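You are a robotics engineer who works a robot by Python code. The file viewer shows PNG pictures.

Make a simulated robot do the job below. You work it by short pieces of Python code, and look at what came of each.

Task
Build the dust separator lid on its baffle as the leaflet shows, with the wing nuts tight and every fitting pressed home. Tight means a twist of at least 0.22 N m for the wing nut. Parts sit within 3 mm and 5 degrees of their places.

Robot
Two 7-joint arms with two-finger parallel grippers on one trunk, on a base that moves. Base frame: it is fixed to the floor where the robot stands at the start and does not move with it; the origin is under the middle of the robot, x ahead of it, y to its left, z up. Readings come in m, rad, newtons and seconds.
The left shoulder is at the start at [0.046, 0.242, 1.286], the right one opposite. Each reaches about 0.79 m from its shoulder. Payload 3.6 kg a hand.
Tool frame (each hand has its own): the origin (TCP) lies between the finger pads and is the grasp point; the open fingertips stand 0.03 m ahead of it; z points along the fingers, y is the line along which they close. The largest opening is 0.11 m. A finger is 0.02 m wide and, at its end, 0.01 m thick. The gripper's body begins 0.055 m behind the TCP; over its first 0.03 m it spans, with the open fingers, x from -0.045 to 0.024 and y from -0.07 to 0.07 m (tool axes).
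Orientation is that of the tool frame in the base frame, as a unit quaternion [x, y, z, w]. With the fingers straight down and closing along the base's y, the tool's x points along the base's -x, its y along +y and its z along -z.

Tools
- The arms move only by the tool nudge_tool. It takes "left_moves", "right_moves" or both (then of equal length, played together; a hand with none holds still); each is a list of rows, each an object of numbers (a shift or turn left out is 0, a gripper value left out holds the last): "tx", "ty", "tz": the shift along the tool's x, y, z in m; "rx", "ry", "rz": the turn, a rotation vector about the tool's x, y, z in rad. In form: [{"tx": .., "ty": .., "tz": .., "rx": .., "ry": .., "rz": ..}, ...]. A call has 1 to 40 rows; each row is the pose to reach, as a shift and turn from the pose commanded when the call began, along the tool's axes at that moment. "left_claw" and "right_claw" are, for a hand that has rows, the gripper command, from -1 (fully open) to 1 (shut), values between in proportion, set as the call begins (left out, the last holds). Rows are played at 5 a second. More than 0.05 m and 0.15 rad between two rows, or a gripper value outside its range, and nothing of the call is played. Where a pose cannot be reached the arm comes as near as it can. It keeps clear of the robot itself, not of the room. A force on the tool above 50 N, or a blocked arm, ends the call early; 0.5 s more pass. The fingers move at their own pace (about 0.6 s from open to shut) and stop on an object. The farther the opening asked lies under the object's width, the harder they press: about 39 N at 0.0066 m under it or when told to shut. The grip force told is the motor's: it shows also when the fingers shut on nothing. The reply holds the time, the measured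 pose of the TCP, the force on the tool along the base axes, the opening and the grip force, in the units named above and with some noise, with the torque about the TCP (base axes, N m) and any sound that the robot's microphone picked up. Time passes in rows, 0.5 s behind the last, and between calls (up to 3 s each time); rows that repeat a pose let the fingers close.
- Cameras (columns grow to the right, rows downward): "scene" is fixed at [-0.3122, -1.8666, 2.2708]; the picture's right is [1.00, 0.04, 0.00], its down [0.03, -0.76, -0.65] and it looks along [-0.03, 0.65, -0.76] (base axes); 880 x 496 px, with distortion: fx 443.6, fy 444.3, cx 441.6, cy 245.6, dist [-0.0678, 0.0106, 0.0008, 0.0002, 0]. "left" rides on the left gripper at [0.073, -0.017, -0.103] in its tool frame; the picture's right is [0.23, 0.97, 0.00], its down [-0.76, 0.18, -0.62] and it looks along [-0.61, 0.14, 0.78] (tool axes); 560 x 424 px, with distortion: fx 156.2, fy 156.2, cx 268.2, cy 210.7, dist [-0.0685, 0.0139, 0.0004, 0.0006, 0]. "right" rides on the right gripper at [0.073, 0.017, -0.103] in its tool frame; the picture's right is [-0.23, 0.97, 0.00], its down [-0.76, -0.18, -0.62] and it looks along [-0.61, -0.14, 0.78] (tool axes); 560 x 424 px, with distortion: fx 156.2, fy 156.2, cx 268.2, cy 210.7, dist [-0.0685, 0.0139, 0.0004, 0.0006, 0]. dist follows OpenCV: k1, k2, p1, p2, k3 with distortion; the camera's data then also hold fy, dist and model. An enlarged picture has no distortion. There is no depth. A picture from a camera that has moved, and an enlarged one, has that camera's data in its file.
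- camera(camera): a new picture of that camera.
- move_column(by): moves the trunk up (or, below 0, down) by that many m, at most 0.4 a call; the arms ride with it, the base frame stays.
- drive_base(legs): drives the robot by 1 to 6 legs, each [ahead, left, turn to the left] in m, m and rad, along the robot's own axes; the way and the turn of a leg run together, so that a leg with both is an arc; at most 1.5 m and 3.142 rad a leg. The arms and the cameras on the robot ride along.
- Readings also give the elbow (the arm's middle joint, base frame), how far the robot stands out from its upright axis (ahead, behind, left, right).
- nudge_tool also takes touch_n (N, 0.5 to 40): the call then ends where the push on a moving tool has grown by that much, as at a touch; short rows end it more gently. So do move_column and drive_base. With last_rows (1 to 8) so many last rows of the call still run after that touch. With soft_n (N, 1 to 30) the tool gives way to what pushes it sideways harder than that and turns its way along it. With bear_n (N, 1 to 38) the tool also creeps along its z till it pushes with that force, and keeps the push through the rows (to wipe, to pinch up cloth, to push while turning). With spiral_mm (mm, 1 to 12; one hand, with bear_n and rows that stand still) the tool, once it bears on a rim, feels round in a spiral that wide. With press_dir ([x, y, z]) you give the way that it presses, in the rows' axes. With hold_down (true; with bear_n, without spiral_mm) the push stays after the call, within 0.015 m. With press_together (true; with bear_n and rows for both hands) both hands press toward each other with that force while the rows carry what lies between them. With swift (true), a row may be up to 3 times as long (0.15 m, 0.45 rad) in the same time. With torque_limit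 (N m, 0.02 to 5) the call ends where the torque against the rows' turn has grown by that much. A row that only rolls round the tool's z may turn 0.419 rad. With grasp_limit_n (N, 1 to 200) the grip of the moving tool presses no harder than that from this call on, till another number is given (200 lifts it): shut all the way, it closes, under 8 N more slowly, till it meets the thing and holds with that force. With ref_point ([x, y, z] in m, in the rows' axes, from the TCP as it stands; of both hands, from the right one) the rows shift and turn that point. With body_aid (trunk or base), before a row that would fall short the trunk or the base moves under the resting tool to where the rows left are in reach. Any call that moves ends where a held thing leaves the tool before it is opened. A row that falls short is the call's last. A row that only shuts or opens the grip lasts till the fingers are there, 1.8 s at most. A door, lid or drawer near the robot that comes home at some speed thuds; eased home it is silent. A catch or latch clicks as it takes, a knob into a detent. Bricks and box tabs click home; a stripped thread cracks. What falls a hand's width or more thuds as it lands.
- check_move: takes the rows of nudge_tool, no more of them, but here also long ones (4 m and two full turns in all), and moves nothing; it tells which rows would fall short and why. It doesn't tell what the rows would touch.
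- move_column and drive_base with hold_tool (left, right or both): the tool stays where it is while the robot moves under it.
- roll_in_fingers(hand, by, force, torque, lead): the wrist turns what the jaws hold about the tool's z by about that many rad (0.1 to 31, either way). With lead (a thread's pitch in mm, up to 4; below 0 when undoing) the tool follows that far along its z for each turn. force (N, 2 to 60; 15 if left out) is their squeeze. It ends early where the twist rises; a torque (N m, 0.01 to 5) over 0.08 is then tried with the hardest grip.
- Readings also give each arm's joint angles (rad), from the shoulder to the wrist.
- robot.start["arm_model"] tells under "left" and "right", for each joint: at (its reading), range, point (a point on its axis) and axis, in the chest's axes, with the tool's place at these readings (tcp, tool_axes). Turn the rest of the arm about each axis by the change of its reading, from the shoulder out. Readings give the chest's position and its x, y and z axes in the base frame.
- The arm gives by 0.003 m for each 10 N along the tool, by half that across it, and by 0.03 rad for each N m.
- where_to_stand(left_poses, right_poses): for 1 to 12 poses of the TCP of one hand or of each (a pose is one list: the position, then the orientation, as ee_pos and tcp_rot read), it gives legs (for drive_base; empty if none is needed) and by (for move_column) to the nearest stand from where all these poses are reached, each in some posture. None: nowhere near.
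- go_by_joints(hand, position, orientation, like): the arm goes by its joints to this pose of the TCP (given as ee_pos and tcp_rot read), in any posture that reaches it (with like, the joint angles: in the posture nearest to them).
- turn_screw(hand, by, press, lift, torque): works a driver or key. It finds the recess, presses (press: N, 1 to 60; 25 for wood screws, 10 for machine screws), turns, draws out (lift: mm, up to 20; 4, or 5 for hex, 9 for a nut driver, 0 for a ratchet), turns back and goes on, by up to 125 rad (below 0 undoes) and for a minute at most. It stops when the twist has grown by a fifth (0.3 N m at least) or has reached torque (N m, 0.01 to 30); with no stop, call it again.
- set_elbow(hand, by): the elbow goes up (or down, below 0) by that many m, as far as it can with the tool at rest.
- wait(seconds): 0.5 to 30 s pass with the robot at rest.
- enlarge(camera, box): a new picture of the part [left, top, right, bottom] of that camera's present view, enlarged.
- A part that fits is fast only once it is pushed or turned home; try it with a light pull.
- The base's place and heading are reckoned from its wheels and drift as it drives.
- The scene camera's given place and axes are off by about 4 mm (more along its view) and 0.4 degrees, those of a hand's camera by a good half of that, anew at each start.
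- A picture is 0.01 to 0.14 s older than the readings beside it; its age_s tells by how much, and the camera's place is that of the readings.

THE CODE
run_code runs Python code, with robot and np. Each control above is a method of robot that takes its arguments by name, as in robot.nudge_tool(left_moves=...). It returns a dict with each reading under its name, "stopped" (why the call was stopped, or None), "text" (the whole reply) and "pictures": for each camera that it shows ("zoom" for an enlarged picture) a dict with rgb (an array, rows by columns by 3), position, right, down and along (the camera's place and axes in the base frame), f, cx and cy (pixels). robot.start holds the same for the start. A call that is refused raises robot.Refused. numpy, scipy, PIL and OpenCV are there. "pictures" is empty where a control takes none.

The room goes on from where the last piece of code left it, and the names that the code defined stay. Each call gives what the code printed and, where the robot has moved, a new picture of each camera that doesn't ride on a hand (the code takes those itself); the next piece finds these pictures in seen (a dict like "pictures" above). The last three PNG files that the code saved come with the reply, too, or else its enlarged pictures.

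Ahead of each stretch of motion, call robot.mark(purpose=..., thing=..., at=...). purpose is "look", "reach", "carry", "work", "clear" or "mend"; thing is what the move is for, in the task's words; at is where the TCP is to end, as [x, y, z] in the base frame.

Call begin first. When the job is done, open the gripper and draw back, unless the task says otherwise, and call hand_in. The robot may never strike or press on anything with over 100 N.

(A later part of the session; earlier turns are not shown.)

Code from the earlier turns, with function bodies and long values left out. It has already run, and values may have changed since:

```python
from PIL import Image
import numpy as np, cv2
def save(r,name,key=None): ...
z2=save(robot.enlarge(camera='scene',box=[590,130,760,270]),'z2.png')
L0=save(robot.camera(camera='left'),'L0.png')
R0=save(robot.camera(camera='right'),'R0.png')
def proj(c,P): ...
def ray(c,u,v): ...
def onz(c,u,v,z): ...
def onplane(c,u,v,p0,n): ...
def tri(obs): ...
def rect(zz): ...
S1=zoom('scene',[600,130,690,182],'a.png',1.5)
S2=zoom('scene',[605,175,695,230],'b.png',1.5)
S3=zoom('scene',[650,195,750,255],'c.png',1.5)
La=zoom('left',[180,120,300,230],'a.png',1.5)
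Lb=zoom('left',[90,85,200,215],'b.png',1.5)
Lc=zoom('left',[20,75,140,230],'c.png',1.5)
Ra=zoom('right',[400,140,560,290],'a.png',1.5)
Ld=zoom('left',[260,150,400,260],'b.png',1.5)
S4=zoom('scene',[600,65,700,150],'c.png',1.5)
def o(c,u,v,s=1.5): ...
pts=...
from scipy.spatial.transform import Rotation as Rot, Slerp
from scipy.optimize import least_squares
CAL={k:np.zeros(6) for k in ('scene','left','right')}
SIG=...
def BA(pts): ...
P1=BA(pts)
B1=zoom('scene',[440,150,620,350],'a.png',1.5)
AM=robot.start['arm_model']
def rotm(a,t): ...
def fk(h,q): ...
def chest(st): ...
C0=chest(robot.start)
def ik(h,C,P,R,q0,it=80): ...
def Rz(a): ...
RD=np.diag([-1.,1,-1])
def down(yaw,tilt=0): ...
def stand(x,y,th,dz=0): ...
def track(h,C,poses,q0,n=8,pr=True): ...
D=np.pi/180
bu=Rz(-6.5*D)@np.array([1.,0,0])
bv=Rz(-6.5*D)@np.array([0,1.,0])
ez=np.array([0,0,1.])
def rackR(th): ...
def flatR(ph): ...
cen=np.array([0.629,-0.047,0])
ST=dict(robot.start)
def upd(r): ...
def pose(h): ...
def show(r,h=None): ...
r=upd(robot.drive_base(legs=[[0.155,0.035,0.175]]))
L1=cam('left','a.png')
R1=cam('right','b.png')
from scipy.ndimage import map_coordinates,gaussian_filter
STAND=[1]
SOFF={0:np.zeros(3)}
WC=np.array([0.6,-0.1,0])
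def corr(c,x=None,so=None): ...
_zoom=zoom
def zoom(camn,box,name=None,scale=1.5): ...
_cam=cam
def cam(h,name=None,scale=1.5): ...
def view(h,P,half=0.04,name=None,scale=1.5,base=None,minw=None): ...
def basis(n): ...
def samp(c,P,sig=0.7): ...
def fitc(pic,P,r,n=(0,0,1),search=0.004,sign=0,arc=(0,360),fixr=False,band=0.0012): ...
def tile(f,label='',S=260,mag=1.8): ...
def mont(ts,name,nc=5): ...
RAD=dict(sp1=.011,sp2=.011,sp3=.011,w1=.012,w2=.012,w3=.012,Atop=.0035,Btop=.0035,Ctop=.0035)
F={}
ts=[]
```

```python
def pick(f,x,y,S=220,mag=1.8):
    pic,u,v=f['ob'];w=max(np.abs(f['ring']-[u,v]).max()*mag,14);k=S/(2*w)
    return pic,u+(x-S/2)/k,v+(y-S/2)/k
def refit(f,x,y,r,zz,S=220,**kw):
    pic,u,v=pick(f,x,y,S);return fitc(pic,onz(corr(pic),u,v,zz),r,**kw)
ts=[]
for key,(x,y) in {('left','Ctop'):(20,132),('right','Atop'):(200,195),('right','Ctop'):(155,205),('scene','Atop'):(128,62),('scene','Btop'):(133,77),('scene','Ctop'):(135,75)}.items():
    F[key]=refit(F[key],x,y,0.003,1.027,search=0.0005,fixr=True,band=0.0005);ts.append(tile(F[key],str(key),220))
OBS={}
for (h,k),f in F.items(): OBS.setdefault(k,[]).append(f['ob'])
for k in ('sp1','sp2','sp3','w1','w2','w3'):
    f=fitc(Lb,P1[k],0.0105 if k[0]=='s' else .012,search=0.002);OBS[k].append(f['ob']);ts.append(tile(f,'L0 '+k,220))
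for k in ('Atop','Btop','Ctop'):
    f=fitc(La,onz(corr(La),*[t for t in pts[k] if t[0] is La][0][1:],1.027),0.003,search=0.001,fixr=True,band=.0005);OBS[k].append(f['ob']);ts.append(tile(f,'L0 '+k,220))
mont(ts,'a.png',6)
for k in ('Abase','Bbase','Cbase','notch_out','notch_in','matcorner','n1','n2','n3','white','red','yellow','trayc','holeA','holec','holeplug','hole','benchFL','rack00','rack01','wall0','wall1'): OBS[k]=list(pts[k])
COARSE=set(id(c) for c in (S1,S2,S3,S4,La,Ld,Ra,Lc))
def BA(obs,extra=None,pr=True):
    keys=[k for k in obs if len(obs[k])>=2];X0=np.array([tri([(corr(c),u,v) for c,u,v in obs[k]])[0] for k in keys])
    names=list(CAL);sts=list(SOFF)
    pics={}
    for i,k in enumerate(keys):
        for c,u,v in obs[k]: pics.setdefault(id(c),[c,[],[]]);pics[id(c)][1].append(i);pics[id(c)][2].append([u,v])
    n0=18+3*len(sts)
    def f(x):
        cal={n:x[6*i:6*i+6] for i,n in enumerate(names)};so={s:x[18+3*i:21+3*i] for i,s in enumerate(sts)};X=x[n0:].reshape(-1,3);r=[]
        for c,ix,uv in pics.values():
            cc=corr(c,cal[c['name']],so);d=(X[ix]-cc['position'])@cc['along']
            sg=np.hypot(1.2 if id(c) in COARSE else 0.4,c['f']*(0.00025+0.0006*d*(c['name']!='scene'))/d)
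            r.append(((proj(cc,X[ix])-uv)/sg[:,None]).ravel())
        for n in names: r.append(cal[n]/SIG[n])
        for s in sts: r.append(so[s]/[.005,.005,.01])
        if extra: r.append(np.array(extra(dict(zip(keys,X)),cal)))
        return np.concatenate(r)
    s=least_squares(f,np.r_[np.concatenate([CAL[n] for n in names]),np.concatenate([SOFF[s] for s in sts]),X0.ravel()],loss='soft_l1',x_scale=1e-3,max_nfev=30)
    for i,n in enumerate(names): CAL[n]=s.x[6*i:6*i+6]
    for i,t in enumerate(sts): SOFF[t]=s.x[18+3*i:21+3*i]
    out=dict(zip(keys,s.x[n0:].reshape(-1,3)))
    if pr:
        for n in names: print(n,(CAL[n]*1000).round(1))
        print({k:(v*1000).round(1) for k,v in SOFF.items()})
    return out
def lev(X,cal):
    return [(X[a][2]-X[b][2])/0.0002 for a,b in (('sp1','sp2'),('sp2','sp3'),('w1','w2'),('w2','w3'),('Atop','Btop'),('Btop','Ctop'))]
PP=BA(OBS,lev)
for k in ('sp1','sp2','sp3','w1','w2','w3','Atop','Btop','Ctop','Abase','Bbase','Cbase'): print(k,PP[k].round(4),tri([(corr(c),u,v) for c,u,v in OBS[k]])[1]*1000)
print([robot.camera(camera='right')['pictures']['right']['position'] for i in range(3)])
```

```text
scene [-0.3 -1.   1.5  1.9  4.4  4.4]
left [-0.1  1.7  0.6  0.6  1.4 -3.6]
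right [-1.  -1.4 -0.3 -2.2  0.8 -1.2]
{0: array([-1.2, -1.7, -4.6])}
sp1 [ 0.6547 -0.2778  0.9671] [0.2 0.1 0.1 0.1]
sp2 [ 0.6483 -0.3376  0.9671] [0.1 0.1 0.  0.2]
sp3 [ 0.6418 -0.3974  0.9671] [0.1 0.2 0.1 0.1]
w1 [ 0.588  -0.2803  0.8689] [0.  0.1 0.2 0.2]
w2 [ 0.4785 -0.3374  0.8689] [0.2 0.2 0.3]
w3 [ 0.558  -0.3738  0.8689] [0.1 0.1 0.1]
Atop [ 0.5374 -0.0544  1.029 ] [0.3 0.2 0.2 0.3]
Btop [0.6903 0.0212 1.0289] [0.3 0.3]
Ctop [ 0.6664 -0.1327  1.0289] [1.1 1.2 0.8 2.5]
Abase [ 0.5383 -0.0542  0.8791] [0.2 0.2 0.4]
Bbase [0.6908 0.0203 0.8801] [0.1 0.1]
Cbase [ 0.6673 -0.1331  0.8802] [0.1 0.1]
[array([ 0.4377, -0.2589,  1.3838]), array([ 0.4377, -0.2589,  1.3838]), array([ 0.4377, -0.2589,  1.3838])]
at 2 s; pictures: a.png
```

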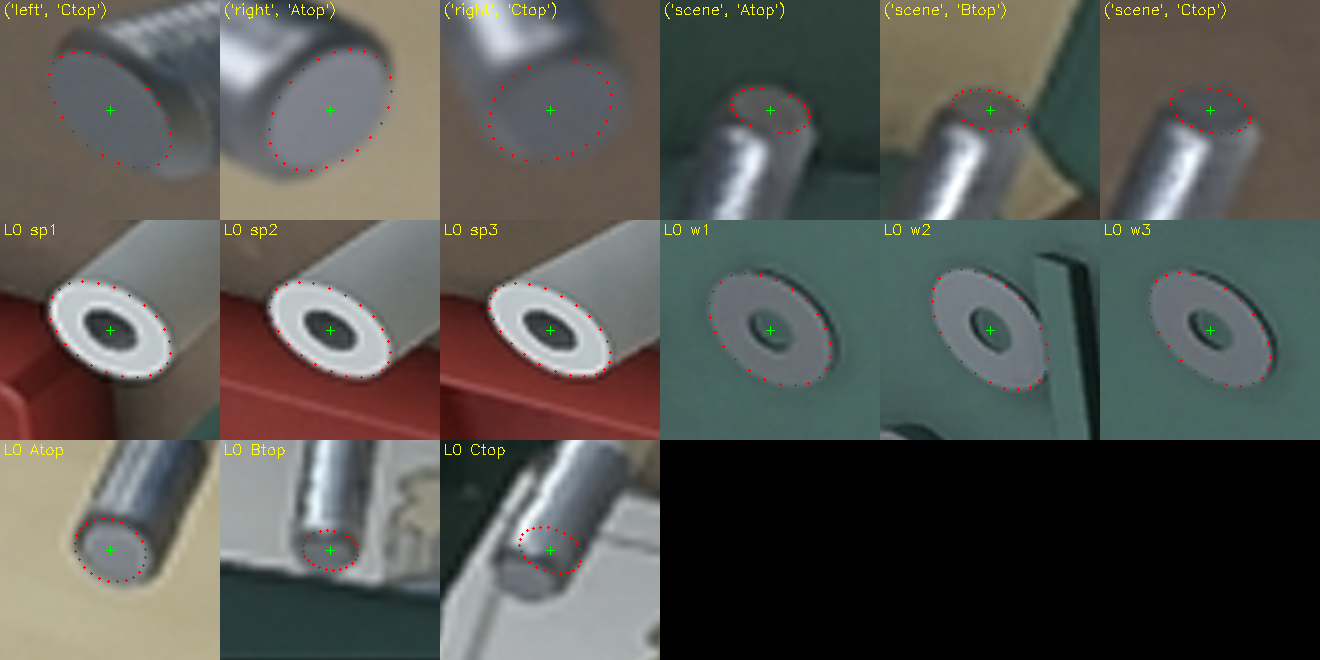

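```python
OBS['Ctop']=[t for t in OBS['Ctop'] if t[0] is not La]
from scipy.interpolate import PchipInterpolator
def claw(w): return float(np.clip(1-2*w/0.11,-1,1))
def rel(p0,R0,P,R):
    t=R0.T@(np.array(P)-p0);rv=Rot.from_matrix(R0.T@R).as_rotvec()
    return dict(zip(('tx','ty','tz','rx','ry','rz'),[round(float(x),5) for x in np.r_[t,rv]]))
def path(h,wps,v=0.04,w=0.13,n=None,start=None,ease=True):
    p0,R0=start or pose(h);Ps=[p0];Rs=[R0]
    for wp in wps:
        Ps.append(np.array(wp[0],float));Rs.append(Rs[-1] if len(wp)<2 or wp[1] is None else wp[1])
    cost=[max(np.linalg.norm(Ps[i+1]-Ps[i])/v,Rot.from_matrix(Rs[i].T@Rs[i+1]).magnitude()/w,0.3) for i in range(len(wps))]
    s=np.r_[0,np.cumsum(cost)];pi=PchipInterpolator(s,np.array(Ps));sl=Slerp(s,Rot.from_matrix(Rs))
    N=n or int(np.ceil(s[-1]))+(1 if ease else 0)
    while True:
        if ease and N>=3:
            wt=np.ones(N);wt[0]=.6;wt[-1]=.45
        else: wt=np.ones(N)
        t=np.minimum(np.cumsum(wt)/wt.sum()*s[-1],s[-1]);out=[(pi(x),sl(x).as_matrix()) for x in t]
        al=[(p0,R0)]+out
        if n or all(np.linalg.norm(a[0]-b[0])<0.049 and Rot.from_matrix(a[1].T@b[1]).magnitude()<0.147 for a,b in zip(al,al[1:])): return out
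        N+=1
def rows(h,ps):
    p0,R0=pose(h);return [rel(p0,R0,*p) for p in ps]
def brief(h,r=None):
    p,R=pose(h)
    print(h,'t',ST['time_s'],'p',p.round(4),'z',R[:,2].round(3),'yaw %.1f'%(np.degrees(np.arctan2(-R[0,1],R[1,1]))),'w',ST[h+'_width'],'grip',ST[h+'_finger_force'],'F',ST[h+'_wrist_force'],'M',ST[h+'_moment'],'q',np.round(ST[h+'_joint angles'],2))
def extra_text(r):
    ks=('time_s','left_','right_','trunk travel','robot x','stands out','chest')
    t=[l for l in r['text'].split('\n') if not l.startswith(ks)]
    if t or r.get('stopped'): print('  >>',r.get('stopped'),t)
def go(h,wps,width=None,v=0.04,w=0.13,n=None,hold=0,ease=True,**kw):
    ps=path(h,wps,v,w,n,ease=ease);ps+=[ps[-1]]*hold
    a={h+'_moves':rows(h,ps)}
    if width is not None: a[h+'_claw']=claw(width)
    r=upd(robot.nudge_tool(**a,**kw));brief(h);extra_text(r);return r
def chk(h,wps,**kw):
    r=robot.check_move(**{h+'_moves':rows(h,path(h,wps,**kw))});print(r['text'])
def grip(h,width,n=1,**kw):
    r=upd(robot.nudge_tool(**{h+'_moves':[{}]*n,h+'_claw':claw(width)},**kw));brief(h);extra_text(r);return r
def mark(p,t,at): robot.mark(purpose=p,thing=t,at=[round(float(x),4) for x in at])
def at(P,z): return np.array([P[0],P[1],z])
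Rs=down(5*D)
chk('right',[(at(PP['sp1'],1.03),Rs),(at(PP['sp1'],.969),),(at(PP['sp1'],1.1),),(at(PP['Btop'],1.17),),(at(PP['Btop'],.98),)])
mark('reach','spacer',at(PP['sp1'],.969))
r=go('right',[(at(PP['sp1'],1.09)+[-.02,0,0],Rs),(at(PP['sp1'],1.03),Rs)],width=0.042)
R2=cam('right','a.png')
print(r.keys())
```

```text
right hand would fall short: row 23, 24, 25, 26, 27, 28, 29, 30, 31 (row 23: joint 1, 2 at its end (1 is at the shoulder); short by 0.034 m and 0.0 rad; another posture of the arm reaches the last pose; with body_aid the robot looks for a place from which the rows are in reach)
right t 4.7 p [ 0.6528 -0.2763  1.0302] z [-0.004  0.004 -1.   ] yaw 5.2 w 0.042 grip 0.2 F [0.4, -0.2, 0.7] M [-0.01, -0.02, -0.01] q [-0.78  2.25  0.28  1.76  2.25 -1.01  0.78]
  >> None ["right joints allow a turn about the tool's z of: [2.618, -4.014]"]
dict_keys(['stopped', 'text', 'time_s', 'left_ee_pos', 'left_tcp_rot', 'left_wrist_force', 'left_moment', 'left_width', 'left_finger_force', 'left_joint angles', 'left_elbow', 'right_ee_pos', 'right_tcp_rot', 'right_wrist_force', 'right_moment', 'right_width', 'right_finger_force', 'right_joint angles', 'right_elbow', "right joints allow a turn about the tool's z of", 'trunk travel left (down, up)', 'robot x, y, heading', 'stands out', 'chest position', 'chest axes', 'pictures'])
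at 5 s; pictures: scene, a.png
```

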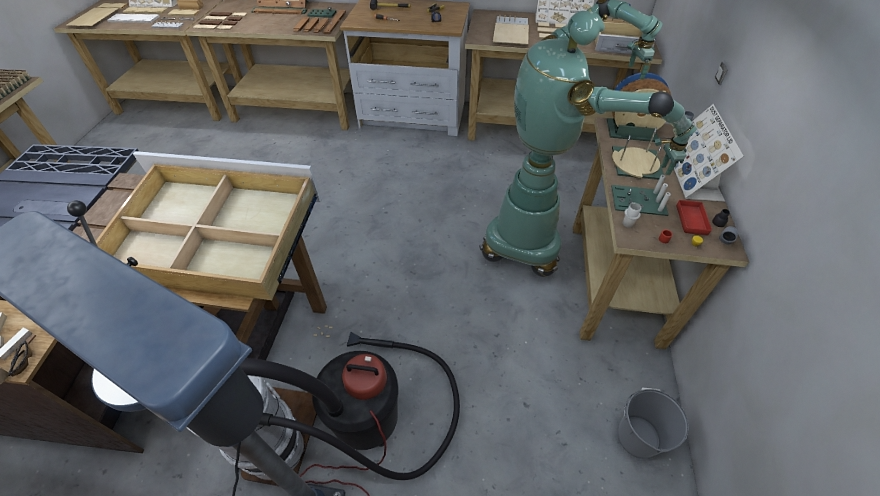

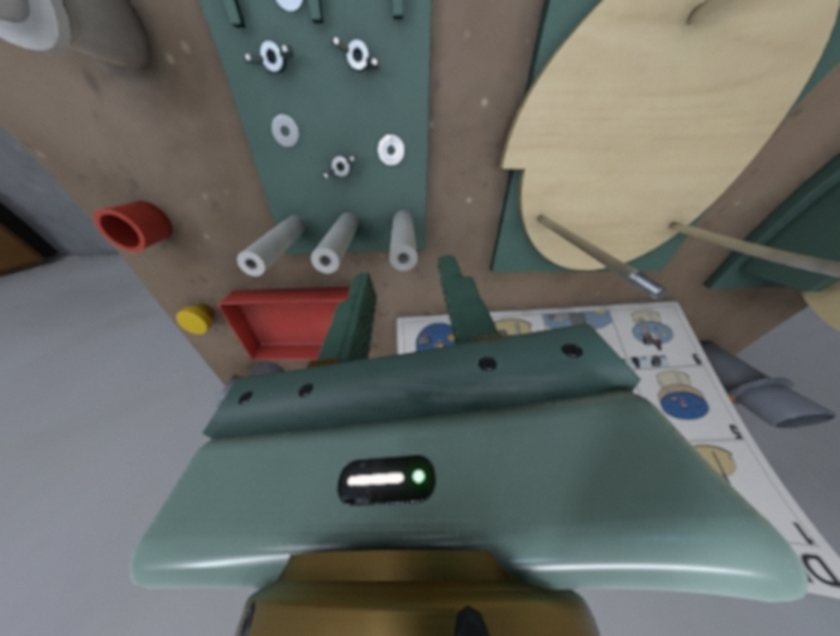

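```python
def extra_text(r):
    ks=('time_s','left_','right_','trunk travel','robot x','stands out','chest')
    t=[l for l in r['text'].split('\n') if not l.startswith(ks)]
    if t or r.get('stopped'): print('  >>',r.get('stopped'),t)
RAD=dict(sp1=.0105,sp2=.0105,sp3=.0105,w1=.012,w2=.012,w3=.012,Atop=.003,Btop=.003,Ctop=.003)
def meas(h,keys,add=True,base=None,search=0.003,ts=None):
    b=base or cam(h);out={}
    for k in keys:
        p=view(h,PP[k],0.02,base=b)
        f=fitc(p,PP[k],RAD[k],search=min(search,0.0012),fixr=True,band=.0005) if k.endswith('top') else fitc(p,PP[k],RAD[k],search=search)
        out[k]=f;print(h,k,((f['P']-PP[k])*1000).round(1),round(f['r']*1000,2),round(f['res']*1000,2))
        if ts is not None: ts.append(tile(f,h+' '+k,220))
        if add: OBS.setdefault(k,[]).append(f['ob'])
    return out
ts=[];M=meas('right',['sp1','sp2','sp3','w1','w3','Ctop'],ts=ts);mont(ts,'a.png',6)
Fz=zoom('right',[222,150,332,232],'b.png',2)
Nz=zoom('right',[150,10,290,130],'c.png',2)
def sweep(h,C,P,R,q0):
    q,e,_=ik(h,C,P,R,q0);rg=np.array(AM[h]['range']);Pc=C[1].T@(np.array(P)-C[0]);Rc=C[1].T@R;out=[]
    def solve(q):
        for k in range(8):
            p,Rr,ps,ax=fk(h,q);e=np.r_[Pc-p,0.3*Rot.from_matrix(Rc@Rr.T).as_rotvec()];J=np.r_[np.cross(ax,p-ps).T,0.3*ax.T];q=q+np.linalg.pinv(J)@e
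        return q,J,ps,np.linalg.norm(e)
    for sg in (1,-1):
        qq,J,ps,e=solve(q.copy());nv=np.linalg.svd(J)[2][-1];nv*=sg*np.sign(nv[0]);l=[]
        for k in range(40):
            qq,J,ps,e=solve(qq+0.15*nv);n2=np.linalg.svd(J)[2][-1];nv=n2*np.sign(n2@nv)
            if e>1e-3 or (qq<rg[:,0]).any() or (qq>rg[:,1]).any(): break
            l.append((qq.copy(),C[0]+C[1]@ps[3]))
        out=l[::-1]+out if sg==-1 else l
    return out
C=chest(ST)
for P,R in ((at(PP['Btop'],1.15),Rs),(at(PP['Btop'],.98),Rs),(at(PP['sp1'],.969),Rs)):
    print(P)
    for q,el in sweep('right',C,P,R,[0.2,1.3,-0.6,1.6,1.8,-1.6,1.0])[::2]: print(q.round(2),el.round(2))
print(pose('right'),R2['position'],R2['along'],ST['right_elbow'])
```

```text
right sp1 [-0.6  1.   0. ] 10.57 0.01
right sp2 [-0.7  0.7  0. ] 10.6 0.0
right sp3 [-0.8  0.4  0. ] 10.59 0.01
right w1 [-0.6  1.1  0. ] 12.06 0.01
right w3 [-0.9  1.1  0. ] 12.05 0.0
right Ctop [-0.9 -1.1  0. ] 3.0 0.16
[0.69025503 0.02124808 1.15      ]
[ 1.37  0.31 -0.94  1.41  2.41 -2.79  2.24] [ 0.55 -0.2   1.22]
[ 1.43  0.35 -1.05  1.41  2.33 -2.59  2.1 ] [ 0.55 -0.21  1.24]
[ 1.52  0.39 -1.2   1.41  2.3  -2.39  1.97] [ 0.55 -0.22  1.26]
[ 1.63  0.41 -1.37  1.41  2.3  -2.2   1.85] [ 0.55 -0.23  1.29]
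[ 1.8   0.43 -1.64  1.41  2.34 -1.94  1.7 ] [ 0.55 -0.23  1.33]
[ 1.92  0.41 -1.83  1.41  2.4  -1.77  1.6 ] [ 0.54 -0.23  1.36]
[ 2.04  0.37 -2.01  1.41  2.47 -1.62  1.49] [ 0.54 -0.22  1.39]
[ 2.14  0.31 -2.19  1.41  2.57 -1.48  1.37] [ 0.53 -0.2   1.42]
[ 2.23  0.23 -2.36  1.41  2.69 -1.36  1.24] [ 0.51 -0.19  1.44]
[ 2.31  0.15 -2.52  1.41  2.84 -1.25  1.11] [ 0.5  -0.16  1.46]
[0.69025503 0.02124808 0.98      ]
[ 0.75 -0.4   0.13  1.35  0.65 -2.63  1.14] [ 0.42 -0.03  1.08]
[ 0.74 -0.32  0.03  1.35  0.86 -2.71  1.3 ] [ 0.43 -0.05  1.07]
[ 0.74 -0.24 -0.09  1.35  1.06 -2.77  1.45] [ 0.44 -0.07  1.07]
[ 0.76 -0.14 -0.22  1.35  1.27 -2.79  1.59] [ 0.45 -0.09  1.07]
[ 0.79 -0.02 -0.38  1.35  1.43 -2.73  1.68] [ 0.46 -0.13  1.07]
[ 0.86  0.1  -0.57  1.35  1.55 -2.58  1.71] [ 0.48 -0.16  1.08]
[ 0.94  0.21 -0.76  1.35  1.63 -2.41  1.71] [ 0.5  -0.18  1.1 ]
[ 1.04  0.29 -0.95  1.35  1.7  -2.24  1.69] [ 0.51 -0.2   1.13]
[ 1.15  0.35 -1.15  1.35  1.76 -2.07  1.66] [ 0.52 -0.22  1.15]
[ 1.33  0.4  -1.45  1.35  1.86 -1.82  1.6 ] [ 0.54 -0.22  1.2 ]
[ 1.46  0.4  -1.65  1.35  1.93 -1.65  1.55] [ 0.55 -0.22  1.23]
[ 1.58  0.38 -1.85  1.35  2.01 -1.49  1.5 ] [ 0.55 -0.22  1.26]
[ 1.69  0.34 -2.05  1.35  2.11 -1.34  1.43] [ 0.55 -0.21  1.29]
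[ 1.79  0.28 -2.23  1.35  2.22 -1.19  1.35] [ 0.55 -0.19  1.31]
[ 1.88  0.2  -2.4   1.35  2.35 -1.06  1.24] [ 0.55 -0.17  1.34]
[ 1.95  0.11 -2.56  1.35  2.51 -0.94  1.12] [ 0.55 -0.15  1.36]
[ 0.65473345 -0.27784771  0.969     ]
[ 0.44  0.56  0.01  1.69  1.82 -2.79  1.38] [ 0.39 -0.32  1.05]
[ 0.44  0.69 -0.11  1.69  1.78 -2.57  1.3 ] [ 0.39 -0.35  1.07]
[ 0.48  0.82 -0.26  1.69  1.77 -2.35  1.24] [ 0.39 -0.38  1.1 ]
[ 0.55  0.94 -0.44  1.69  1.78 -2.16  1.2 ] [ 0.4  -0.4   1.13]
[ 0.65  1.04 -0.64  1.69  1.8  -2.    1.17] [ 0.4  -0.42  1.15]
[ 0.79  1.11 -0.85  1.69  1.81 -1.86  1.14] [ 0.41 -0.43  1.18]
[ 1.03  1.17 -1.19  1.69  1.84 -1.7   1.1 ] [ 0.42 -0.43  1.21]
[ 1.2   1.19 -1.41  1.69  1.86 -1.6   1.08] [ 0.42 -0.43  1.23]
[ 1.38  1.19 -1.64  1.69  1.87 -1.52  1.05] [ 0.43 -0.43  1.25]
[ 1.55  1.18 -1.86  1.69  1.9  -1.43  1.03] [ 0.43 -0.43  1.26]
[ 1.72  1.15 -2.08  1.69  1.92 -1.33  1.  ] [ 0.44 -0.43  1.28]
[ 1.88  1.1  -2.3   1.69  1.96 -1.22  0.96] [ 0.45 -0.42  1.3 ]
[ 2.01  1.03 -2.52  1.69  2.01 -1.09  0.91] [ 0.46 -0.41  1.33]
(array([ 0.6528, -0.2763,  1.0302]), array([[-0.99594214, -0.08989894, -0.00417586],
       [-0.08991494,  0.99594214,  0.00381587],
       [ 0.00381587,  0.00417586, -0.999984  ]])) [ 0.5803 -0.2667  1.1343] [ 0.6138 -0.0846 -0.785 ] [0.4527, -0.3827, 1.4022]
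at 5 s; pictures: a.png, b.png, c.png
```

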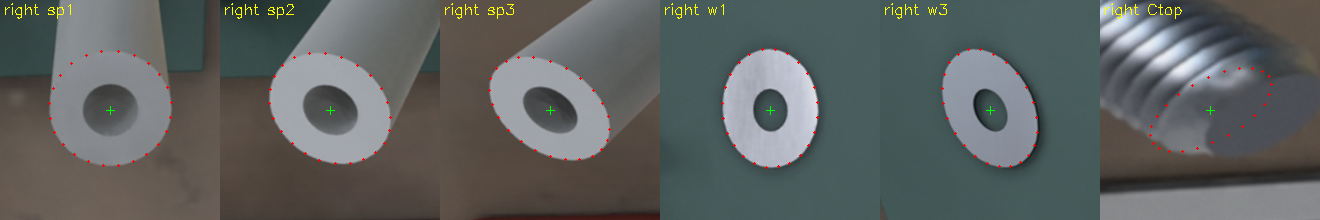

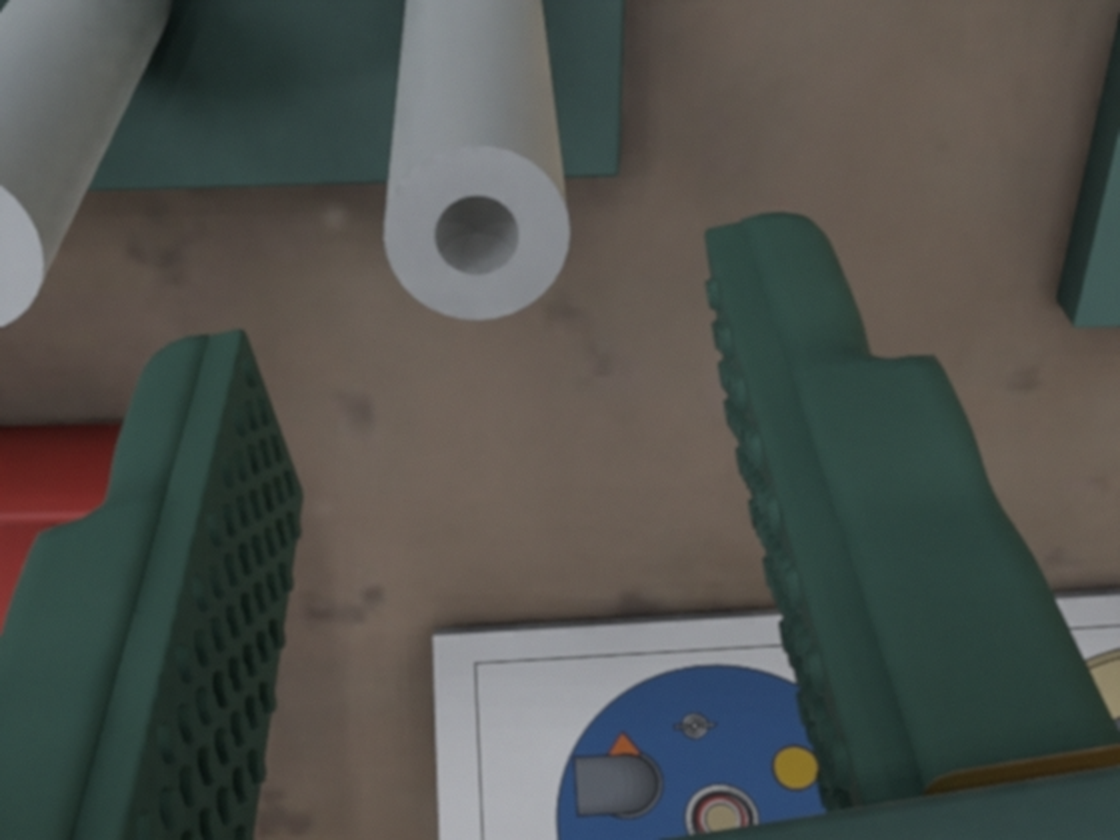

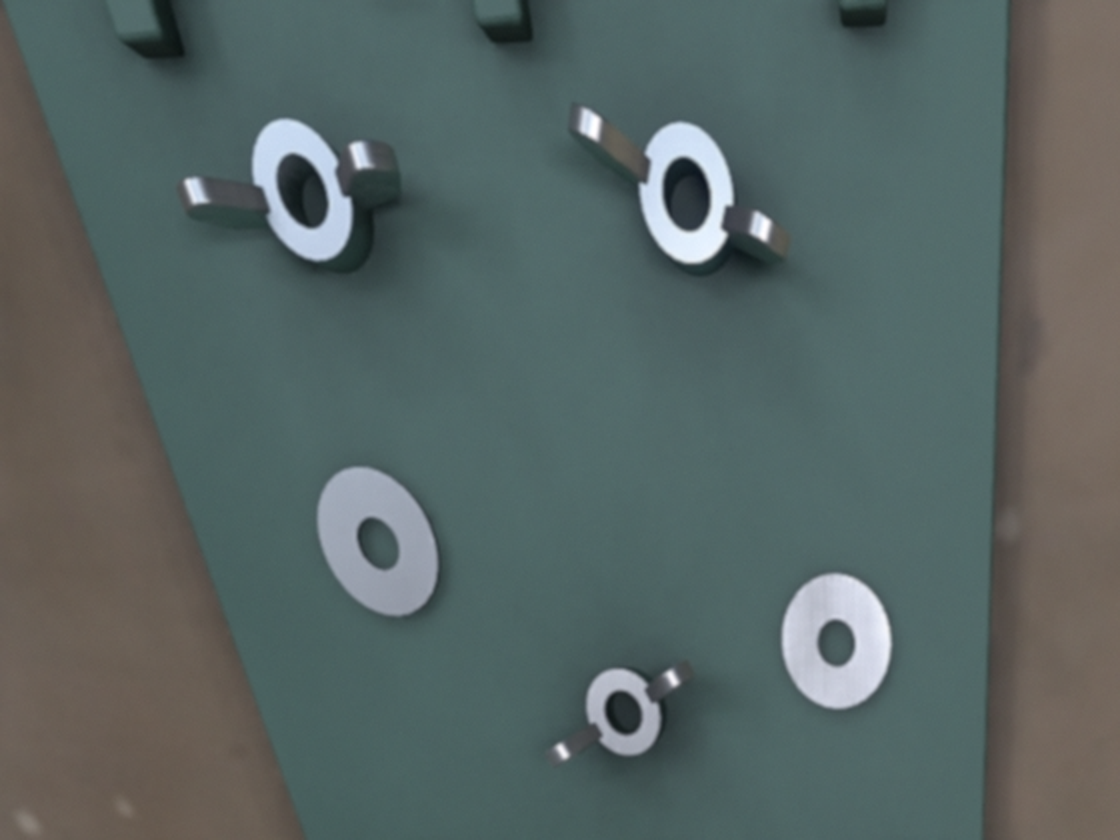

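```python
f=refit(M['Ctop'],165,118,0.003,1.029,search=0.0004,fixr=True,band=0.0004);OBS['Ctop'][-1]=f['ob']
# finger tip corners in the tool frame by the nominal mount
def intool(c,h=None):
    p,R=pose(h or c['name']);d=dict(corr(c));d['position']=R.T@(d['position']-p)
    for k in('right','down','along'): d[k]=R.T@d[k]
    return d
PP=BA(OBS,lev)
ct=intool(Fz)
for (u,v),yy in (((244,330),-.021),((302,495),-.021),((706,231),.021)):
    _,u,v=o(Fz,u,v,2);print(onplane(ct,u,v,[0,0,.03],ez).round(4),onplane(ct,u,v,[0,yy,0],np.array([0,1.,0])).round(4))
for k in ('sp1','sp2','sp3','w1','w2','w3','Atop','Btop','Ctop'): print(k,PP[k].round(4),tri([(corr(c),u,v) for c,u,v in OBS[k]])[1]*1000)
qa,e,_=ik('right',C,at(PP['sp1'],1.16),Rs,ST['right_joint angles']);print(qa,e)
for q0 in ([1.63,0.41,-1.37,1.41,2.3,-2.2,1.85],[2.04,0.37,-2.01,1.41,2.47,-1.62,1.49]):
    qb,e,_=ik('right',C,at(PP['Btop'],1.18),Rs,q0,it=10);print(qb,e)
    for s in np.linspace(0,1,11):
        p,R,ps,_=fk('right',qa+(qb-qa)*s);print((C[0]+C[1]@p).round(3),(C[1]@R)[:,2].round(2),(C[0]+C[1]@ps[3]).round(2))
```

```text
scene [ 0.8 -0.8  5.1  2.8  4.6  3.7]
left [-0.1  1.6 -0.   0.   3.5 -4. ]
right [-0.8 -0.7  0.4 -0.5  3.8 -1.3]
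{0: array([-0.8, -1.5, -5.2])}
[ 0.0081 -0.0208  0.03  ] [ 0.0077 -0.021   0.0308]
[-0.0111 -0.0208  0.03  ] [-0.0115 -0.021   0.0306]
[0.0083 0.0233 0.03  ] [ 0.0278  0.021  -0.0107]
sp1 [ 0.6545 -0.2762  0.9679] [0.2 0.1 0.1 0.2 0.1]
sp2 [ 0.6481 -0.3358  0.9679] [0.1 0.1 0.  0.1 0.1]
sp3 [ 0.6417 -0.3954  0.9678] [0.2 0.2 0.1 0.1 0.1]
w1 [ 0.5879 -0.2785  0.8699] [0.1 0.  0.2 0.2 0.1]
w2 [ 0.4787 -0.3356  0.8699] [0.1 0.3 0.3]
w3 [ 0.5582 -0.3717  0.8699] [0.  0.2 0.1 0.2]
Atop [ 0.5372 -0.0535  1.0302] [0.3 0.1 0.1 0.2]
Btop [0.6898 0.0224 1.0302] [0.4 0.4]
Ctop [ 0.666  -0.1315  1.0301] [0.4 0.6 0.2 0.3]
[-0.56056761  2.1108392   0.51628935  1.75821058  2.43313927 -1.574133
  0.99048269] 6.925883864700788e-05
[ 1.69764627  0.40459334 -1.38069355  1.38582874  2.38340195 -2.24033843
  1.87845385] 6.371656454124583e-08
[ 0.655 -0.276  1.16 ] [ 0.  0. -1.] [ 0.41 -0.42  1.41]
[ 0.641 -0.345  1.163] [ 0.03  0.06 -1.  ] [ 0.36 -0.45  1.39]
[ 0.624 -0.383  1.143] [ 0.03  0.16 -0.99] [ 0.34 -0.47  1.35]
[ 0.615 -0.388  1.11 ] [ 0.02  0.28 -0.96] [ 0.33 -0.48  1.29]
[ 0.62  -0.36   1.076] [-0.02  0.39 -0.92] [ 0.34 -0.48  1.24]
[ 0.636 -0.306  1.053] [-0.07  0.48 -0.87] [ 0.37 -0.46  1.2 ]
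[ 0.656 -0.236  1.049] [-0.15  0.51 -0.85] [ 0.41 -0.42  1.18]
[ 0.674 -0.16   1.064] [-0.21  0.47 -0.86] [ 0.46 -0.38  1.18]
[ 0.685 -0.087  1.094] [-0.22  0.36 -0.91] [ 0.51 -0.33  1.21]
[ 0.689 -0.026  1.134] [-0.16  0.2  -0.97] [ 0.54 -0.28  1.25]
[0.69  0.022 1.18 ] [ 0.  0. -1.] [ 0.55 -0.22  1.31]
[ 2.08658305  0.36023212 -2.00293836  1.38597998  2.54355851 -1.68695509
  1.49758541] 8.471487263727608e-08
[ 0.655 -0.276  1.16 ] [ 0.  0. -1.] [ 0.41 -0.42  1.41]
[ 0.64  -0.345  1.158] [ 0.03  0.1  -0.99] [ 0.36 -0.45  1.39]
[ 0.624 -0.375  1.131] [ 0.05  0.25 -0.97] [ 0.33 -0.48  1.34]
[ 0.62  -0.363  1.093] [ 0.05  0.41 -0.91] [ 0.32 -0.48  1.29]
[ 0.63  -0.314  1.061] [ 0.01  0.55 -0.83] [ 0.34 -0.47  1.24]
[ 0.647 -0.24   1.047] [-0.07  0.64 -0.76] [ 0.38 -0.45  1.21]
[ 0.662 -0.156  1.054] [-0.17  0.66 -0.73] [ 0.44 -0.41  1.2 ]
[ 0.668 -0.078  1.076] [-0.26  0.59 -0.77] [ 0.49 -0.37  1.22]
[ 0.669 -0.019  1.104] [-0.27  0.44 -0.85] [ 0.52 -0.32  1.27]
[0.674 0.015 1.136] [-0.19  0.24 -0.95] [ 0.54 -0.26  1.33]
[0.69  0.022 1.18 ] [ 0.  0. -1.] [ 0.53 -0.22  1.4 ]
at 5 s; pictures: none, as the robot has not moved
```

```python
def mount(h):
    s=1 if h=='right' else -1;a=0.2297*s;rad=np.array([np.cos(a),np.sin(a),0]);al=-rad*np.sqrt(1-.782**2)+ez*.782
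    ri=np.array([-np.sin(a),np.cos(a),0]);return rad*0.075+[0,0,-.103],np.stack([ri,np.cross(al,ri),al],1)
def toolpose(c):
    pm,Rm=mount(c['name']);Rc=np.stack([c['right'],c['down'],c['along']],1);U,_,Vt=np.linalg.svd(Rc);R=U@Vt@Rm.T
    return c['position']-R@pm,R
for c in (L0,R0,L1,R1,R2,Fz,cam('right')):
    p,R=toolpose(c);print(p.round(4),Rot.from_matrix(R).as_quat().round(4))
print(robot.camera(camera='right')['taken'],robot.camera(camera='right')['text'])
def intool(c,x=None):
    p,R=toolpose(c);c2=dict(c);c2['stand']=-1;d=dict(corr(c2,x));d['position']=R.T@(d['position']-p)
    for k in('right','down','along'): d[k]=R.T@d[k]
    return d
ct=intool(Fz)
for (u,v),yy in (((244,330),-.021),((302,495),-.021),((706,231),.021)):
    _,u,v=o(Fz,u,v,2);print(onplane(ct,u,v,[0,0,.03],ez).round(4))
```

```text
[0.4104 0.0289 1.2775] [-6.e-04  1.e+00  4.e-04  2.e-04]
[ 0.2982 -0.3689  1.2805] [-1.2e-03  1.0e+00  3.0e-04 -1.0e-04]
[0.5508 0.1481 1.2779] [-8.790e-02  9.961e-01  3.000e-04 -0.000e+00]
[ 0.5126 -0.2626  1.2808] [-8.94e-02  9.96e-01  3.00e-04  2.00e-04]
[ 0.6541 -0.2769  1.0309] [-0.0453  0.999   0.0013 -0.0022]
[ 0.6541 -0.2769  1.0309] [-0.0453  0.999   0.0013 -0.0022]
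[ 0.6541 -0.2769  1.0309] [-0.0453  0.999   0.0013 -0.0022]
 taken
[ 0.0098 -0.0198  0.03  ]
[-0.0094 -0.0199  0.03  ]
[0.0099 0.024  0.03  ]
at 5 s; pictures: none, as the robot has not moved
```

```python
bl=cam('left');pl,Rl=toolpose(bl)
FL1=view('left',pl+Rl@[0,-.056,.03],0.02,'a.png',1.5,base=bl,minw=30)
FL2=view('left',pl+Rl@[0,.056,.03],0.02,'b.png',1.5,base=bl,minw=30)
FR1=zoom('right',[232,172,312,212],'c.png',2)
```

```text
at 5 s; pictures: a.png, b.png, c.png
```

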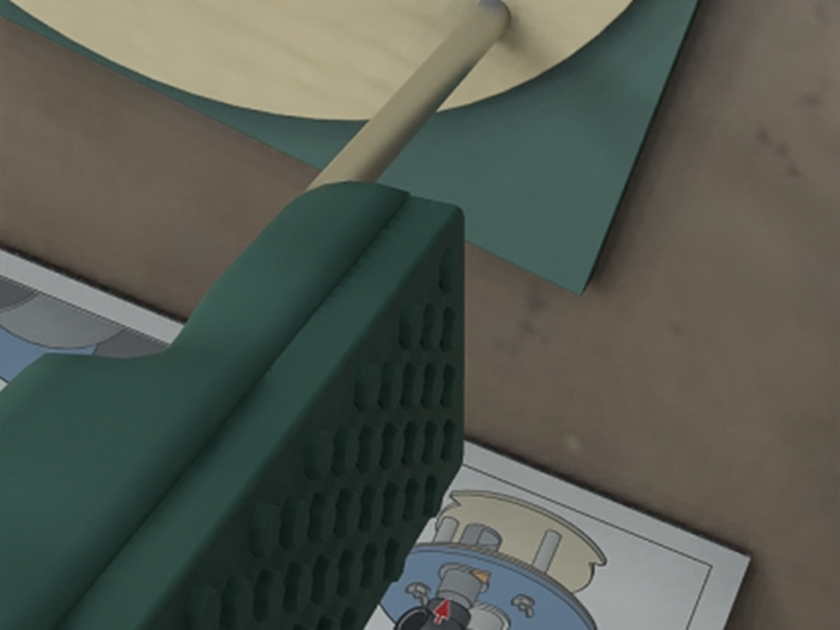

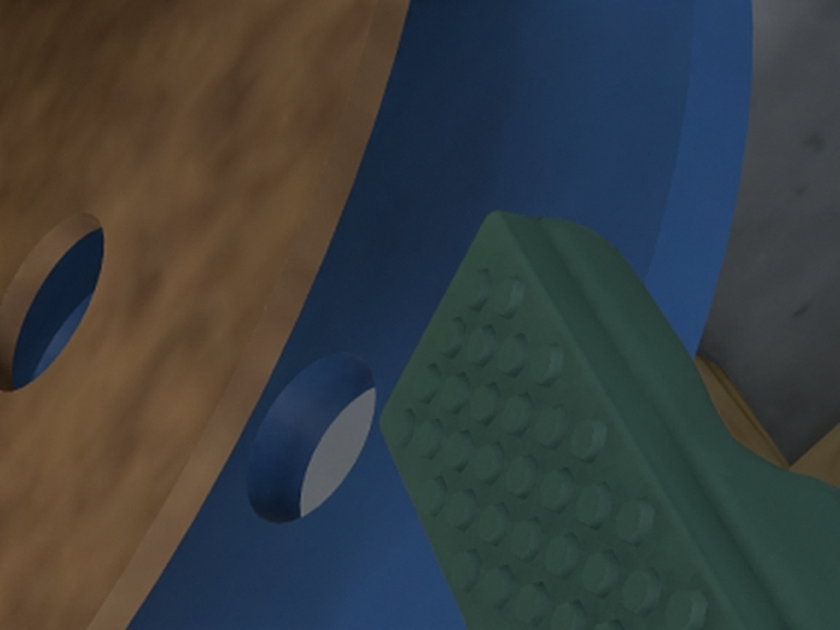

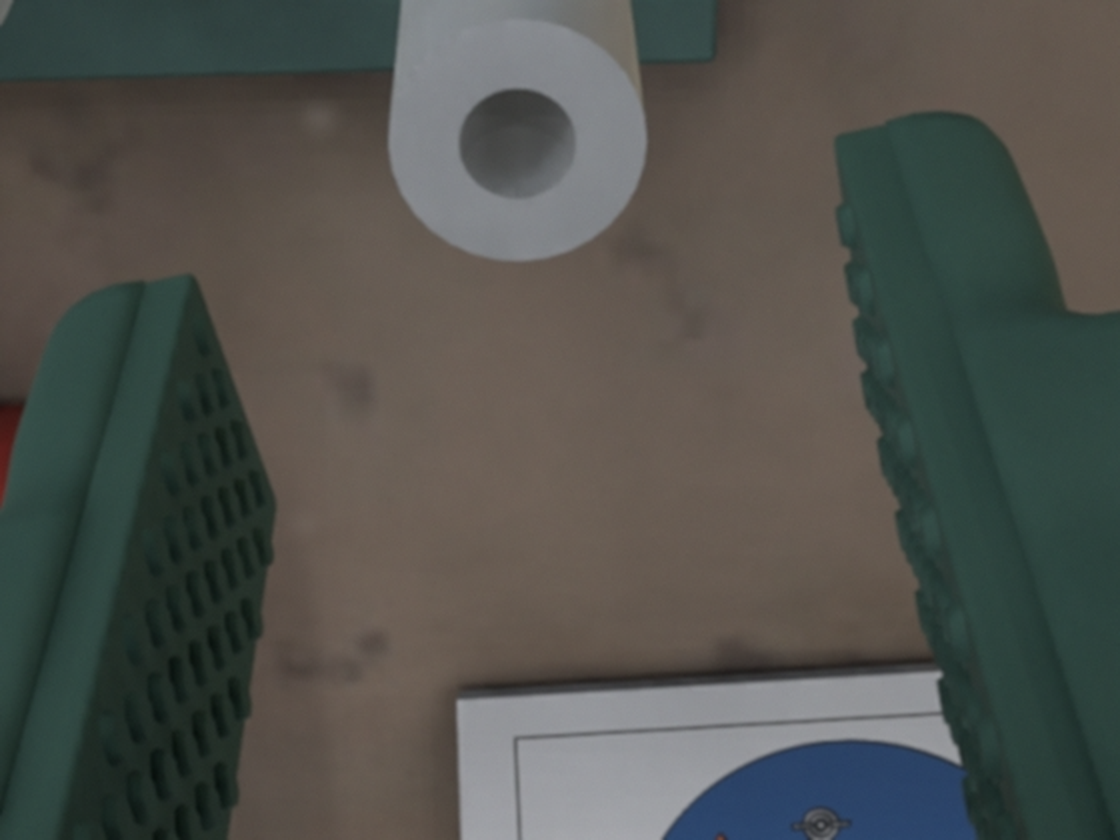

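```python
TIPS=[(o(FL1,464,206),1,-1,.1104),(o(FL1,464,464),-1,-1,.1104),(o(FL2,494,209),1,1,.1104),(o(FL2,379,420),-1,1,.1104),
      (o(FR1,193,272,2),1,-1,.042),(o(FR1,277,507,2),-1,-1,.042),(o(FR1,833,135,2),1,1,.042)]
def tipres(cal):
    out=[]
    for (c,u,v),sx,sy,w in TIPS:
        P=onplane(intool(c,cal[c['name']]),u,v,[0,0,.03],ez);out.append(P[:2]-[sx*.0098,sy*(w/2+.0007)])
    return np.array(out)
def lev2(X,cal): return lev(X,cal)+list(tipres(cal).ravel()/0.00025)
print(tipres(CAL).round(4))
PP=BA(OBS,lev2)
print(tipres(CAL).round(4))
for k in ('sp1','sp2','sp3','w1','w2','w3','Atop','Btop','Ctop'): print(k,PP[k].round(4),tri([(corr(c),u,v) for c,u,v in OBS[k]])[1]*1000)
```

```text
[[-0.0006  0.002 ]
 [-0.0005  0.0022]
 [ 0.0001  0.0017]
 [ 0.0004  0.0017]
 [ 0.0002  0.0019]
 [ 0.0002  0.0019]
 [ 0.0003  0.0021]]
scene [ 0.2 -0.3  3.6  2.7  4.8  4.3]
left [-2.   1.1 -0.9 -1.5  3.3 -3.3]
right [-2.6 -0.1  0.8  0.   3.6 -0.6]
{0: array([-0.8, -1.1, -5. ])}
[[-0.0005 -0.0001]
 [-0.0004  0.0001]
 [ 0.0001 -0.    ]
 [ 0.0004 -0.    ]
 [ 0.     -0.0001]
 [-0.     -0.0001]
 [ 0.0001  0.0002]]
sp1 [ 0.6548 -0.2781  0.9681] [0.2 0.1 0.1 0.2 0.1]
sp2 [ 0.6483 -0.3377  0.968 ] [0.1 0.1 0.  0.2 0. ]
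sp3 [ 0.6418 -0.3973  0.968 ] [0.1 0.2 0.1 0.1 0.1]
w1 [ 0.5882 -0.2803  0.87  ] [0.1 0.  0.3 0.3 0.1]
w2 [ 0.479  -0.3373  0.8699] [0.1 0.3 0.3]
w3 [ 0.5584 -0.3735  0.8699] [0.  0.2 0.1 0.1]
Atop [ 0.5375 -0.0554  1.0304] [0.4 0.3 0.  0.1]
Btop [0.6902 0.0205 1.0303] [0.3 0.3]
Ctop [ 0.6663 -0.1335  1.0303] [0.4 0.6 0.2 0.3]
at 5 s; pictures: none, as the robot has not moved
```

```python
POSE={}
def sync(h):
    c=cam(h);POSE[h]=toolpose(c);return c
def pose(h):
    if h not in POSE: sync(h)
    return POSE[h]
def upd(r):
    for k,v in r.items():
        if k not in('pictures',): ST[k]=v
    POSE.clear();return r
def extra_text(r):
    ks=('time_s','left_','right_','trunk travel','robot x','stands out','chest')
    t=[l for l in r['text'].split('\n') if not l.startswith(ks) and 'joints allow' not in l]
    if t or r.get('stopped'): print('  >>',r.get('stopped'),t)
mark('reach','spacer',at(PP['sp1'],.97))
r=go('right',[(at(PP['sp1'],1.005),Rs),(at(PP['sp1'],.97),Rs)],v=0.025)
r=grip('right',0)
mark('carry','spacer',at(PP['Btop'],.982))
r=go('right',[(at(PP['sp1'],1.03),Rs),(at(PP['sp1'],1.21)+[-.03,0,0],Rs)])
c=cam('right','a.png');p,R=pose('right')
Z=view('right',p+R@[0,0,.05],0.05,'b.png',base=c)
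```

```text
right t 6.0 p [ 0.6571 -0.2792  0.9694] z [ 0.006  0.003 -1.   ] yaw 4.8 w 0.042 grip 0.0 F [-0.1, -0.6, -0.1] M [0.01, -0.01, 0.01] q [-0.98  2.28  0.32  1.69  2.15 -0.85  0.77]
right t 6.8 p [ 0.6561 -0.2788  0.9683] z [ 0.002 -0.002 -1.   ] yaw 4.7 w 0.0194 grip 39.0 F [0.1, 1.6, 2.0] M [0.06, 0.01, 0.01] q [-0.98  2.28  0.32  1.69  2.15 -0.86  0.77]
right t 8.8 p [ 0.6255 -0.2774  1.2113] z [ 0.005 -0.003 -1.   ] yaw 5.2 w 0.0194 grip 39.2 F [0.2, -0.3, -0.8] M [0.01, -0.04, 0.0] q [-0.23  2.27  0.19  1.84  2.62 -1.48  0.87]
at 9 s; pictures: scene, a.png, b.png
```

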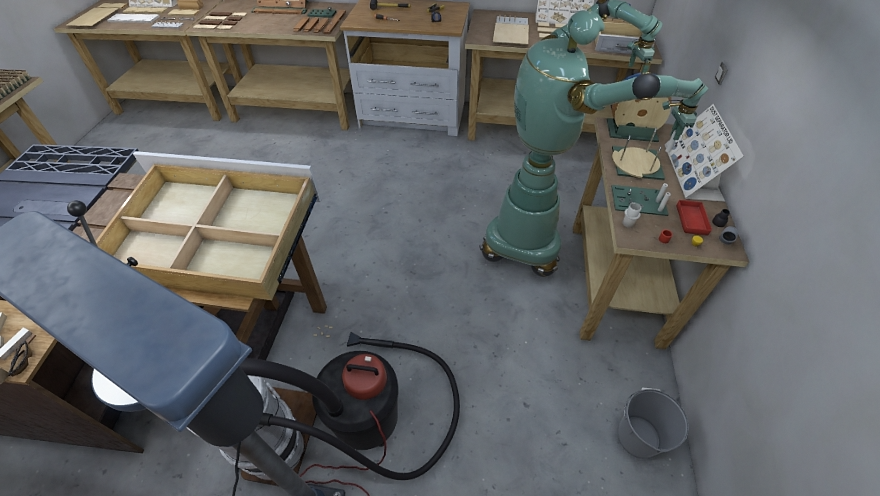

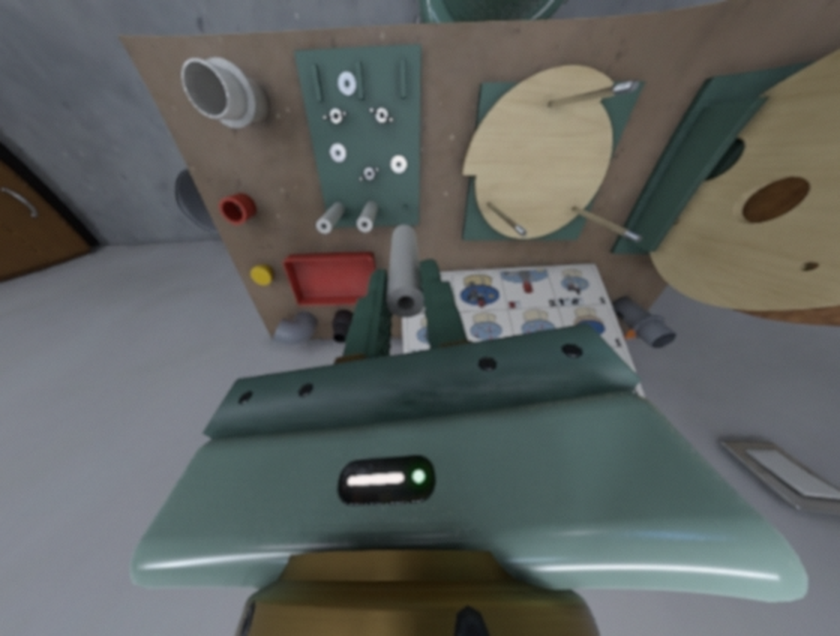

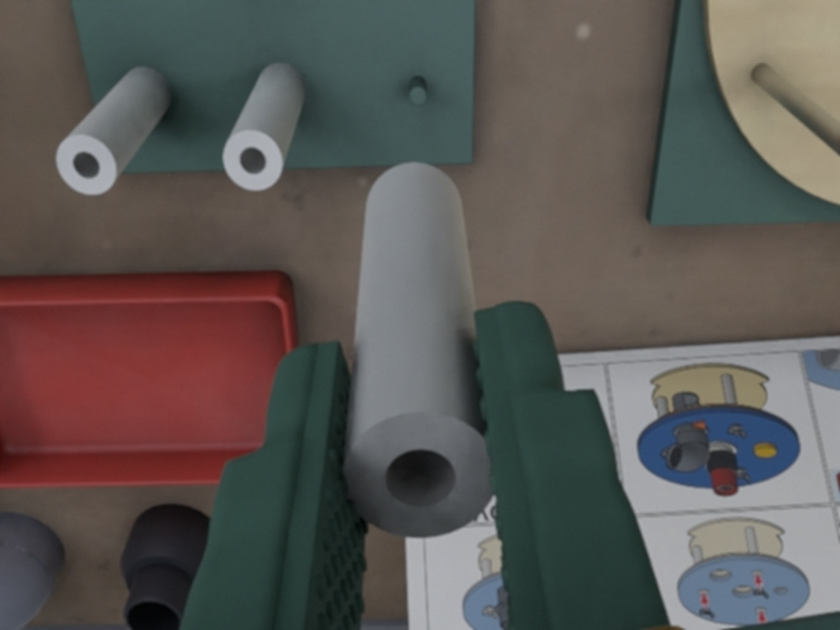

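```python
ts=[];M=meas('right',['sp2','sp3','w1','w2','w3','Atop','Btop','Ctop'],ts=ts,base=c)
def inhand(h,Pt,r,half=0.02,base=None,**kw):
    b=base or cam(h);p,R=toolpose(b);P=p+R@np.array(Pt,float)
    z=view(h,P,half,base=b);f=fitc(z,P,r,n=-R[:,2],**kw);f['T']=R.T@(f['P']-p);print('in hand',(f['T']*1000).round(1),round(f['r']*1000,2));return f
f1=inhand('right',[0,0,0.0005],.0105,search=.004);f0=inhand('right',f1['T'],.005,search=.001);f2=inhand('right',[0,0,.1005],.0105,search=.004,fixr=True,arc=(110,270))
mont(ts+[tile(f1,'',220),tile(f0,'',220),tile(f2,'',220)],'a.png',6)
```

```text
right sp2 [ 1.2 -0.8  0. ] 10.55 0.04
right sp3 [ 1. -1.  0.] 10.55 0.02
right w1 [ 1.2 -0.5  0. ] 12.08 0.04
right w2 [ 1.  -0.7  0. ] 12.07 0.04
right w3 [ 0.9 -0.9  0. ] 12.08 0.05
right Atop [1.5 0.2 0. ] 3.0 0.03
right Btop [ 1.6 -0.3  0. ] 3.0 0.06
right Ctop [1.1 0.2 0. ] 3.0 0.11
in hand [1.7 0.1 0.5] 10.36
in hand [1.7 0.1 0.5] 4.71
in hand [  1.9   0.2 100.5] 10.5
at 9 s; pictures: a.png
```

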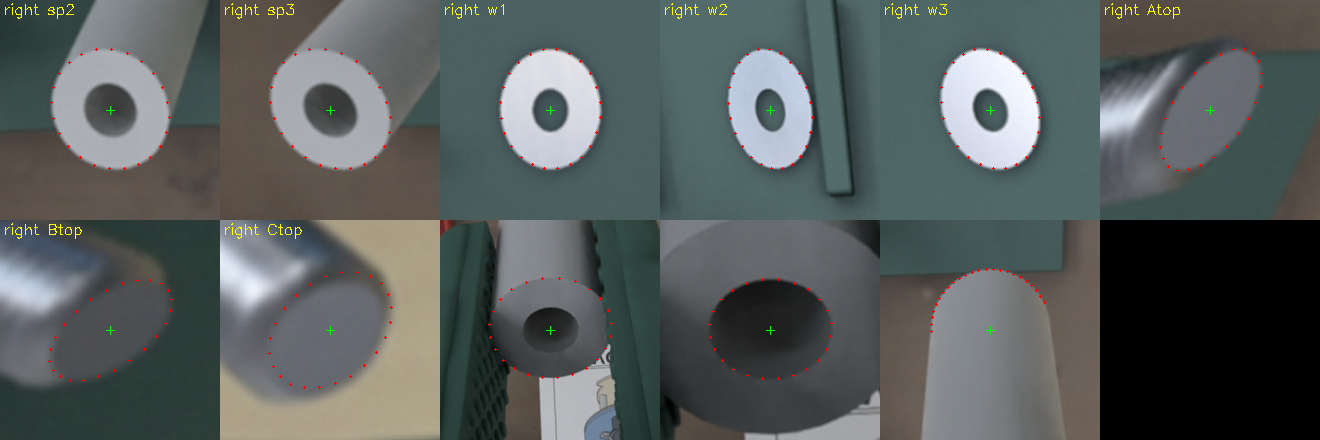

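```python
PP=BA(OBS,lev2)
for k in ('sp2','sp3','Atop','Btop','Ctop'): print(k,PP[k].round(4))
tip=f2['T'].copy()
tgt=at(PP['Btop'],1.18)+[0,-0.025,0]
qb,e,_=ik('right',chest(ST),tgt,Rs,[1.63,0.41,-1.37,1.41,2.3,-2.2,1.85],it=10);print(qb,e)
try:
    r=upd(robot.go_by_joints(hand='right',position=tgt.tolist(),orientation=Rot.from_matrix(Rs).as_quat().tolist(),like=qb.tolist()))
    brief('right');extra_text(r)
    c=cam('right','a.png')
except robot.Refused as e: print('refused',e)
```

```text
scene [-1.1  0.2  1.7  3.2  4.8  5.6]
left [-2.   1.2 -0.8 -0.8  3.8 -3.5]
right [-2.7  0.1  0.7  1.2  3.8 -0.6]
{0: array([-0.5, -1.4, -6.4])}
sp2 [ 0.6485 -0.338   0.9676]
sp3 [ 0.642  -0.3977  0.9675]
Atop [ 0.5379 -0.0553  1.0302]
Btop [0.6911 0.0202 1.0302]
Ctop [ 0.6665 -0.1335  1.0302]
[ 1.69255422  0.47842533 -1.37366693  1.43174702  2.39370275 -2.25182987
  1.85786048] 1.271772323944086e-07
refused it found no way there; nothing moved
at 9 s; pictures: scene
```

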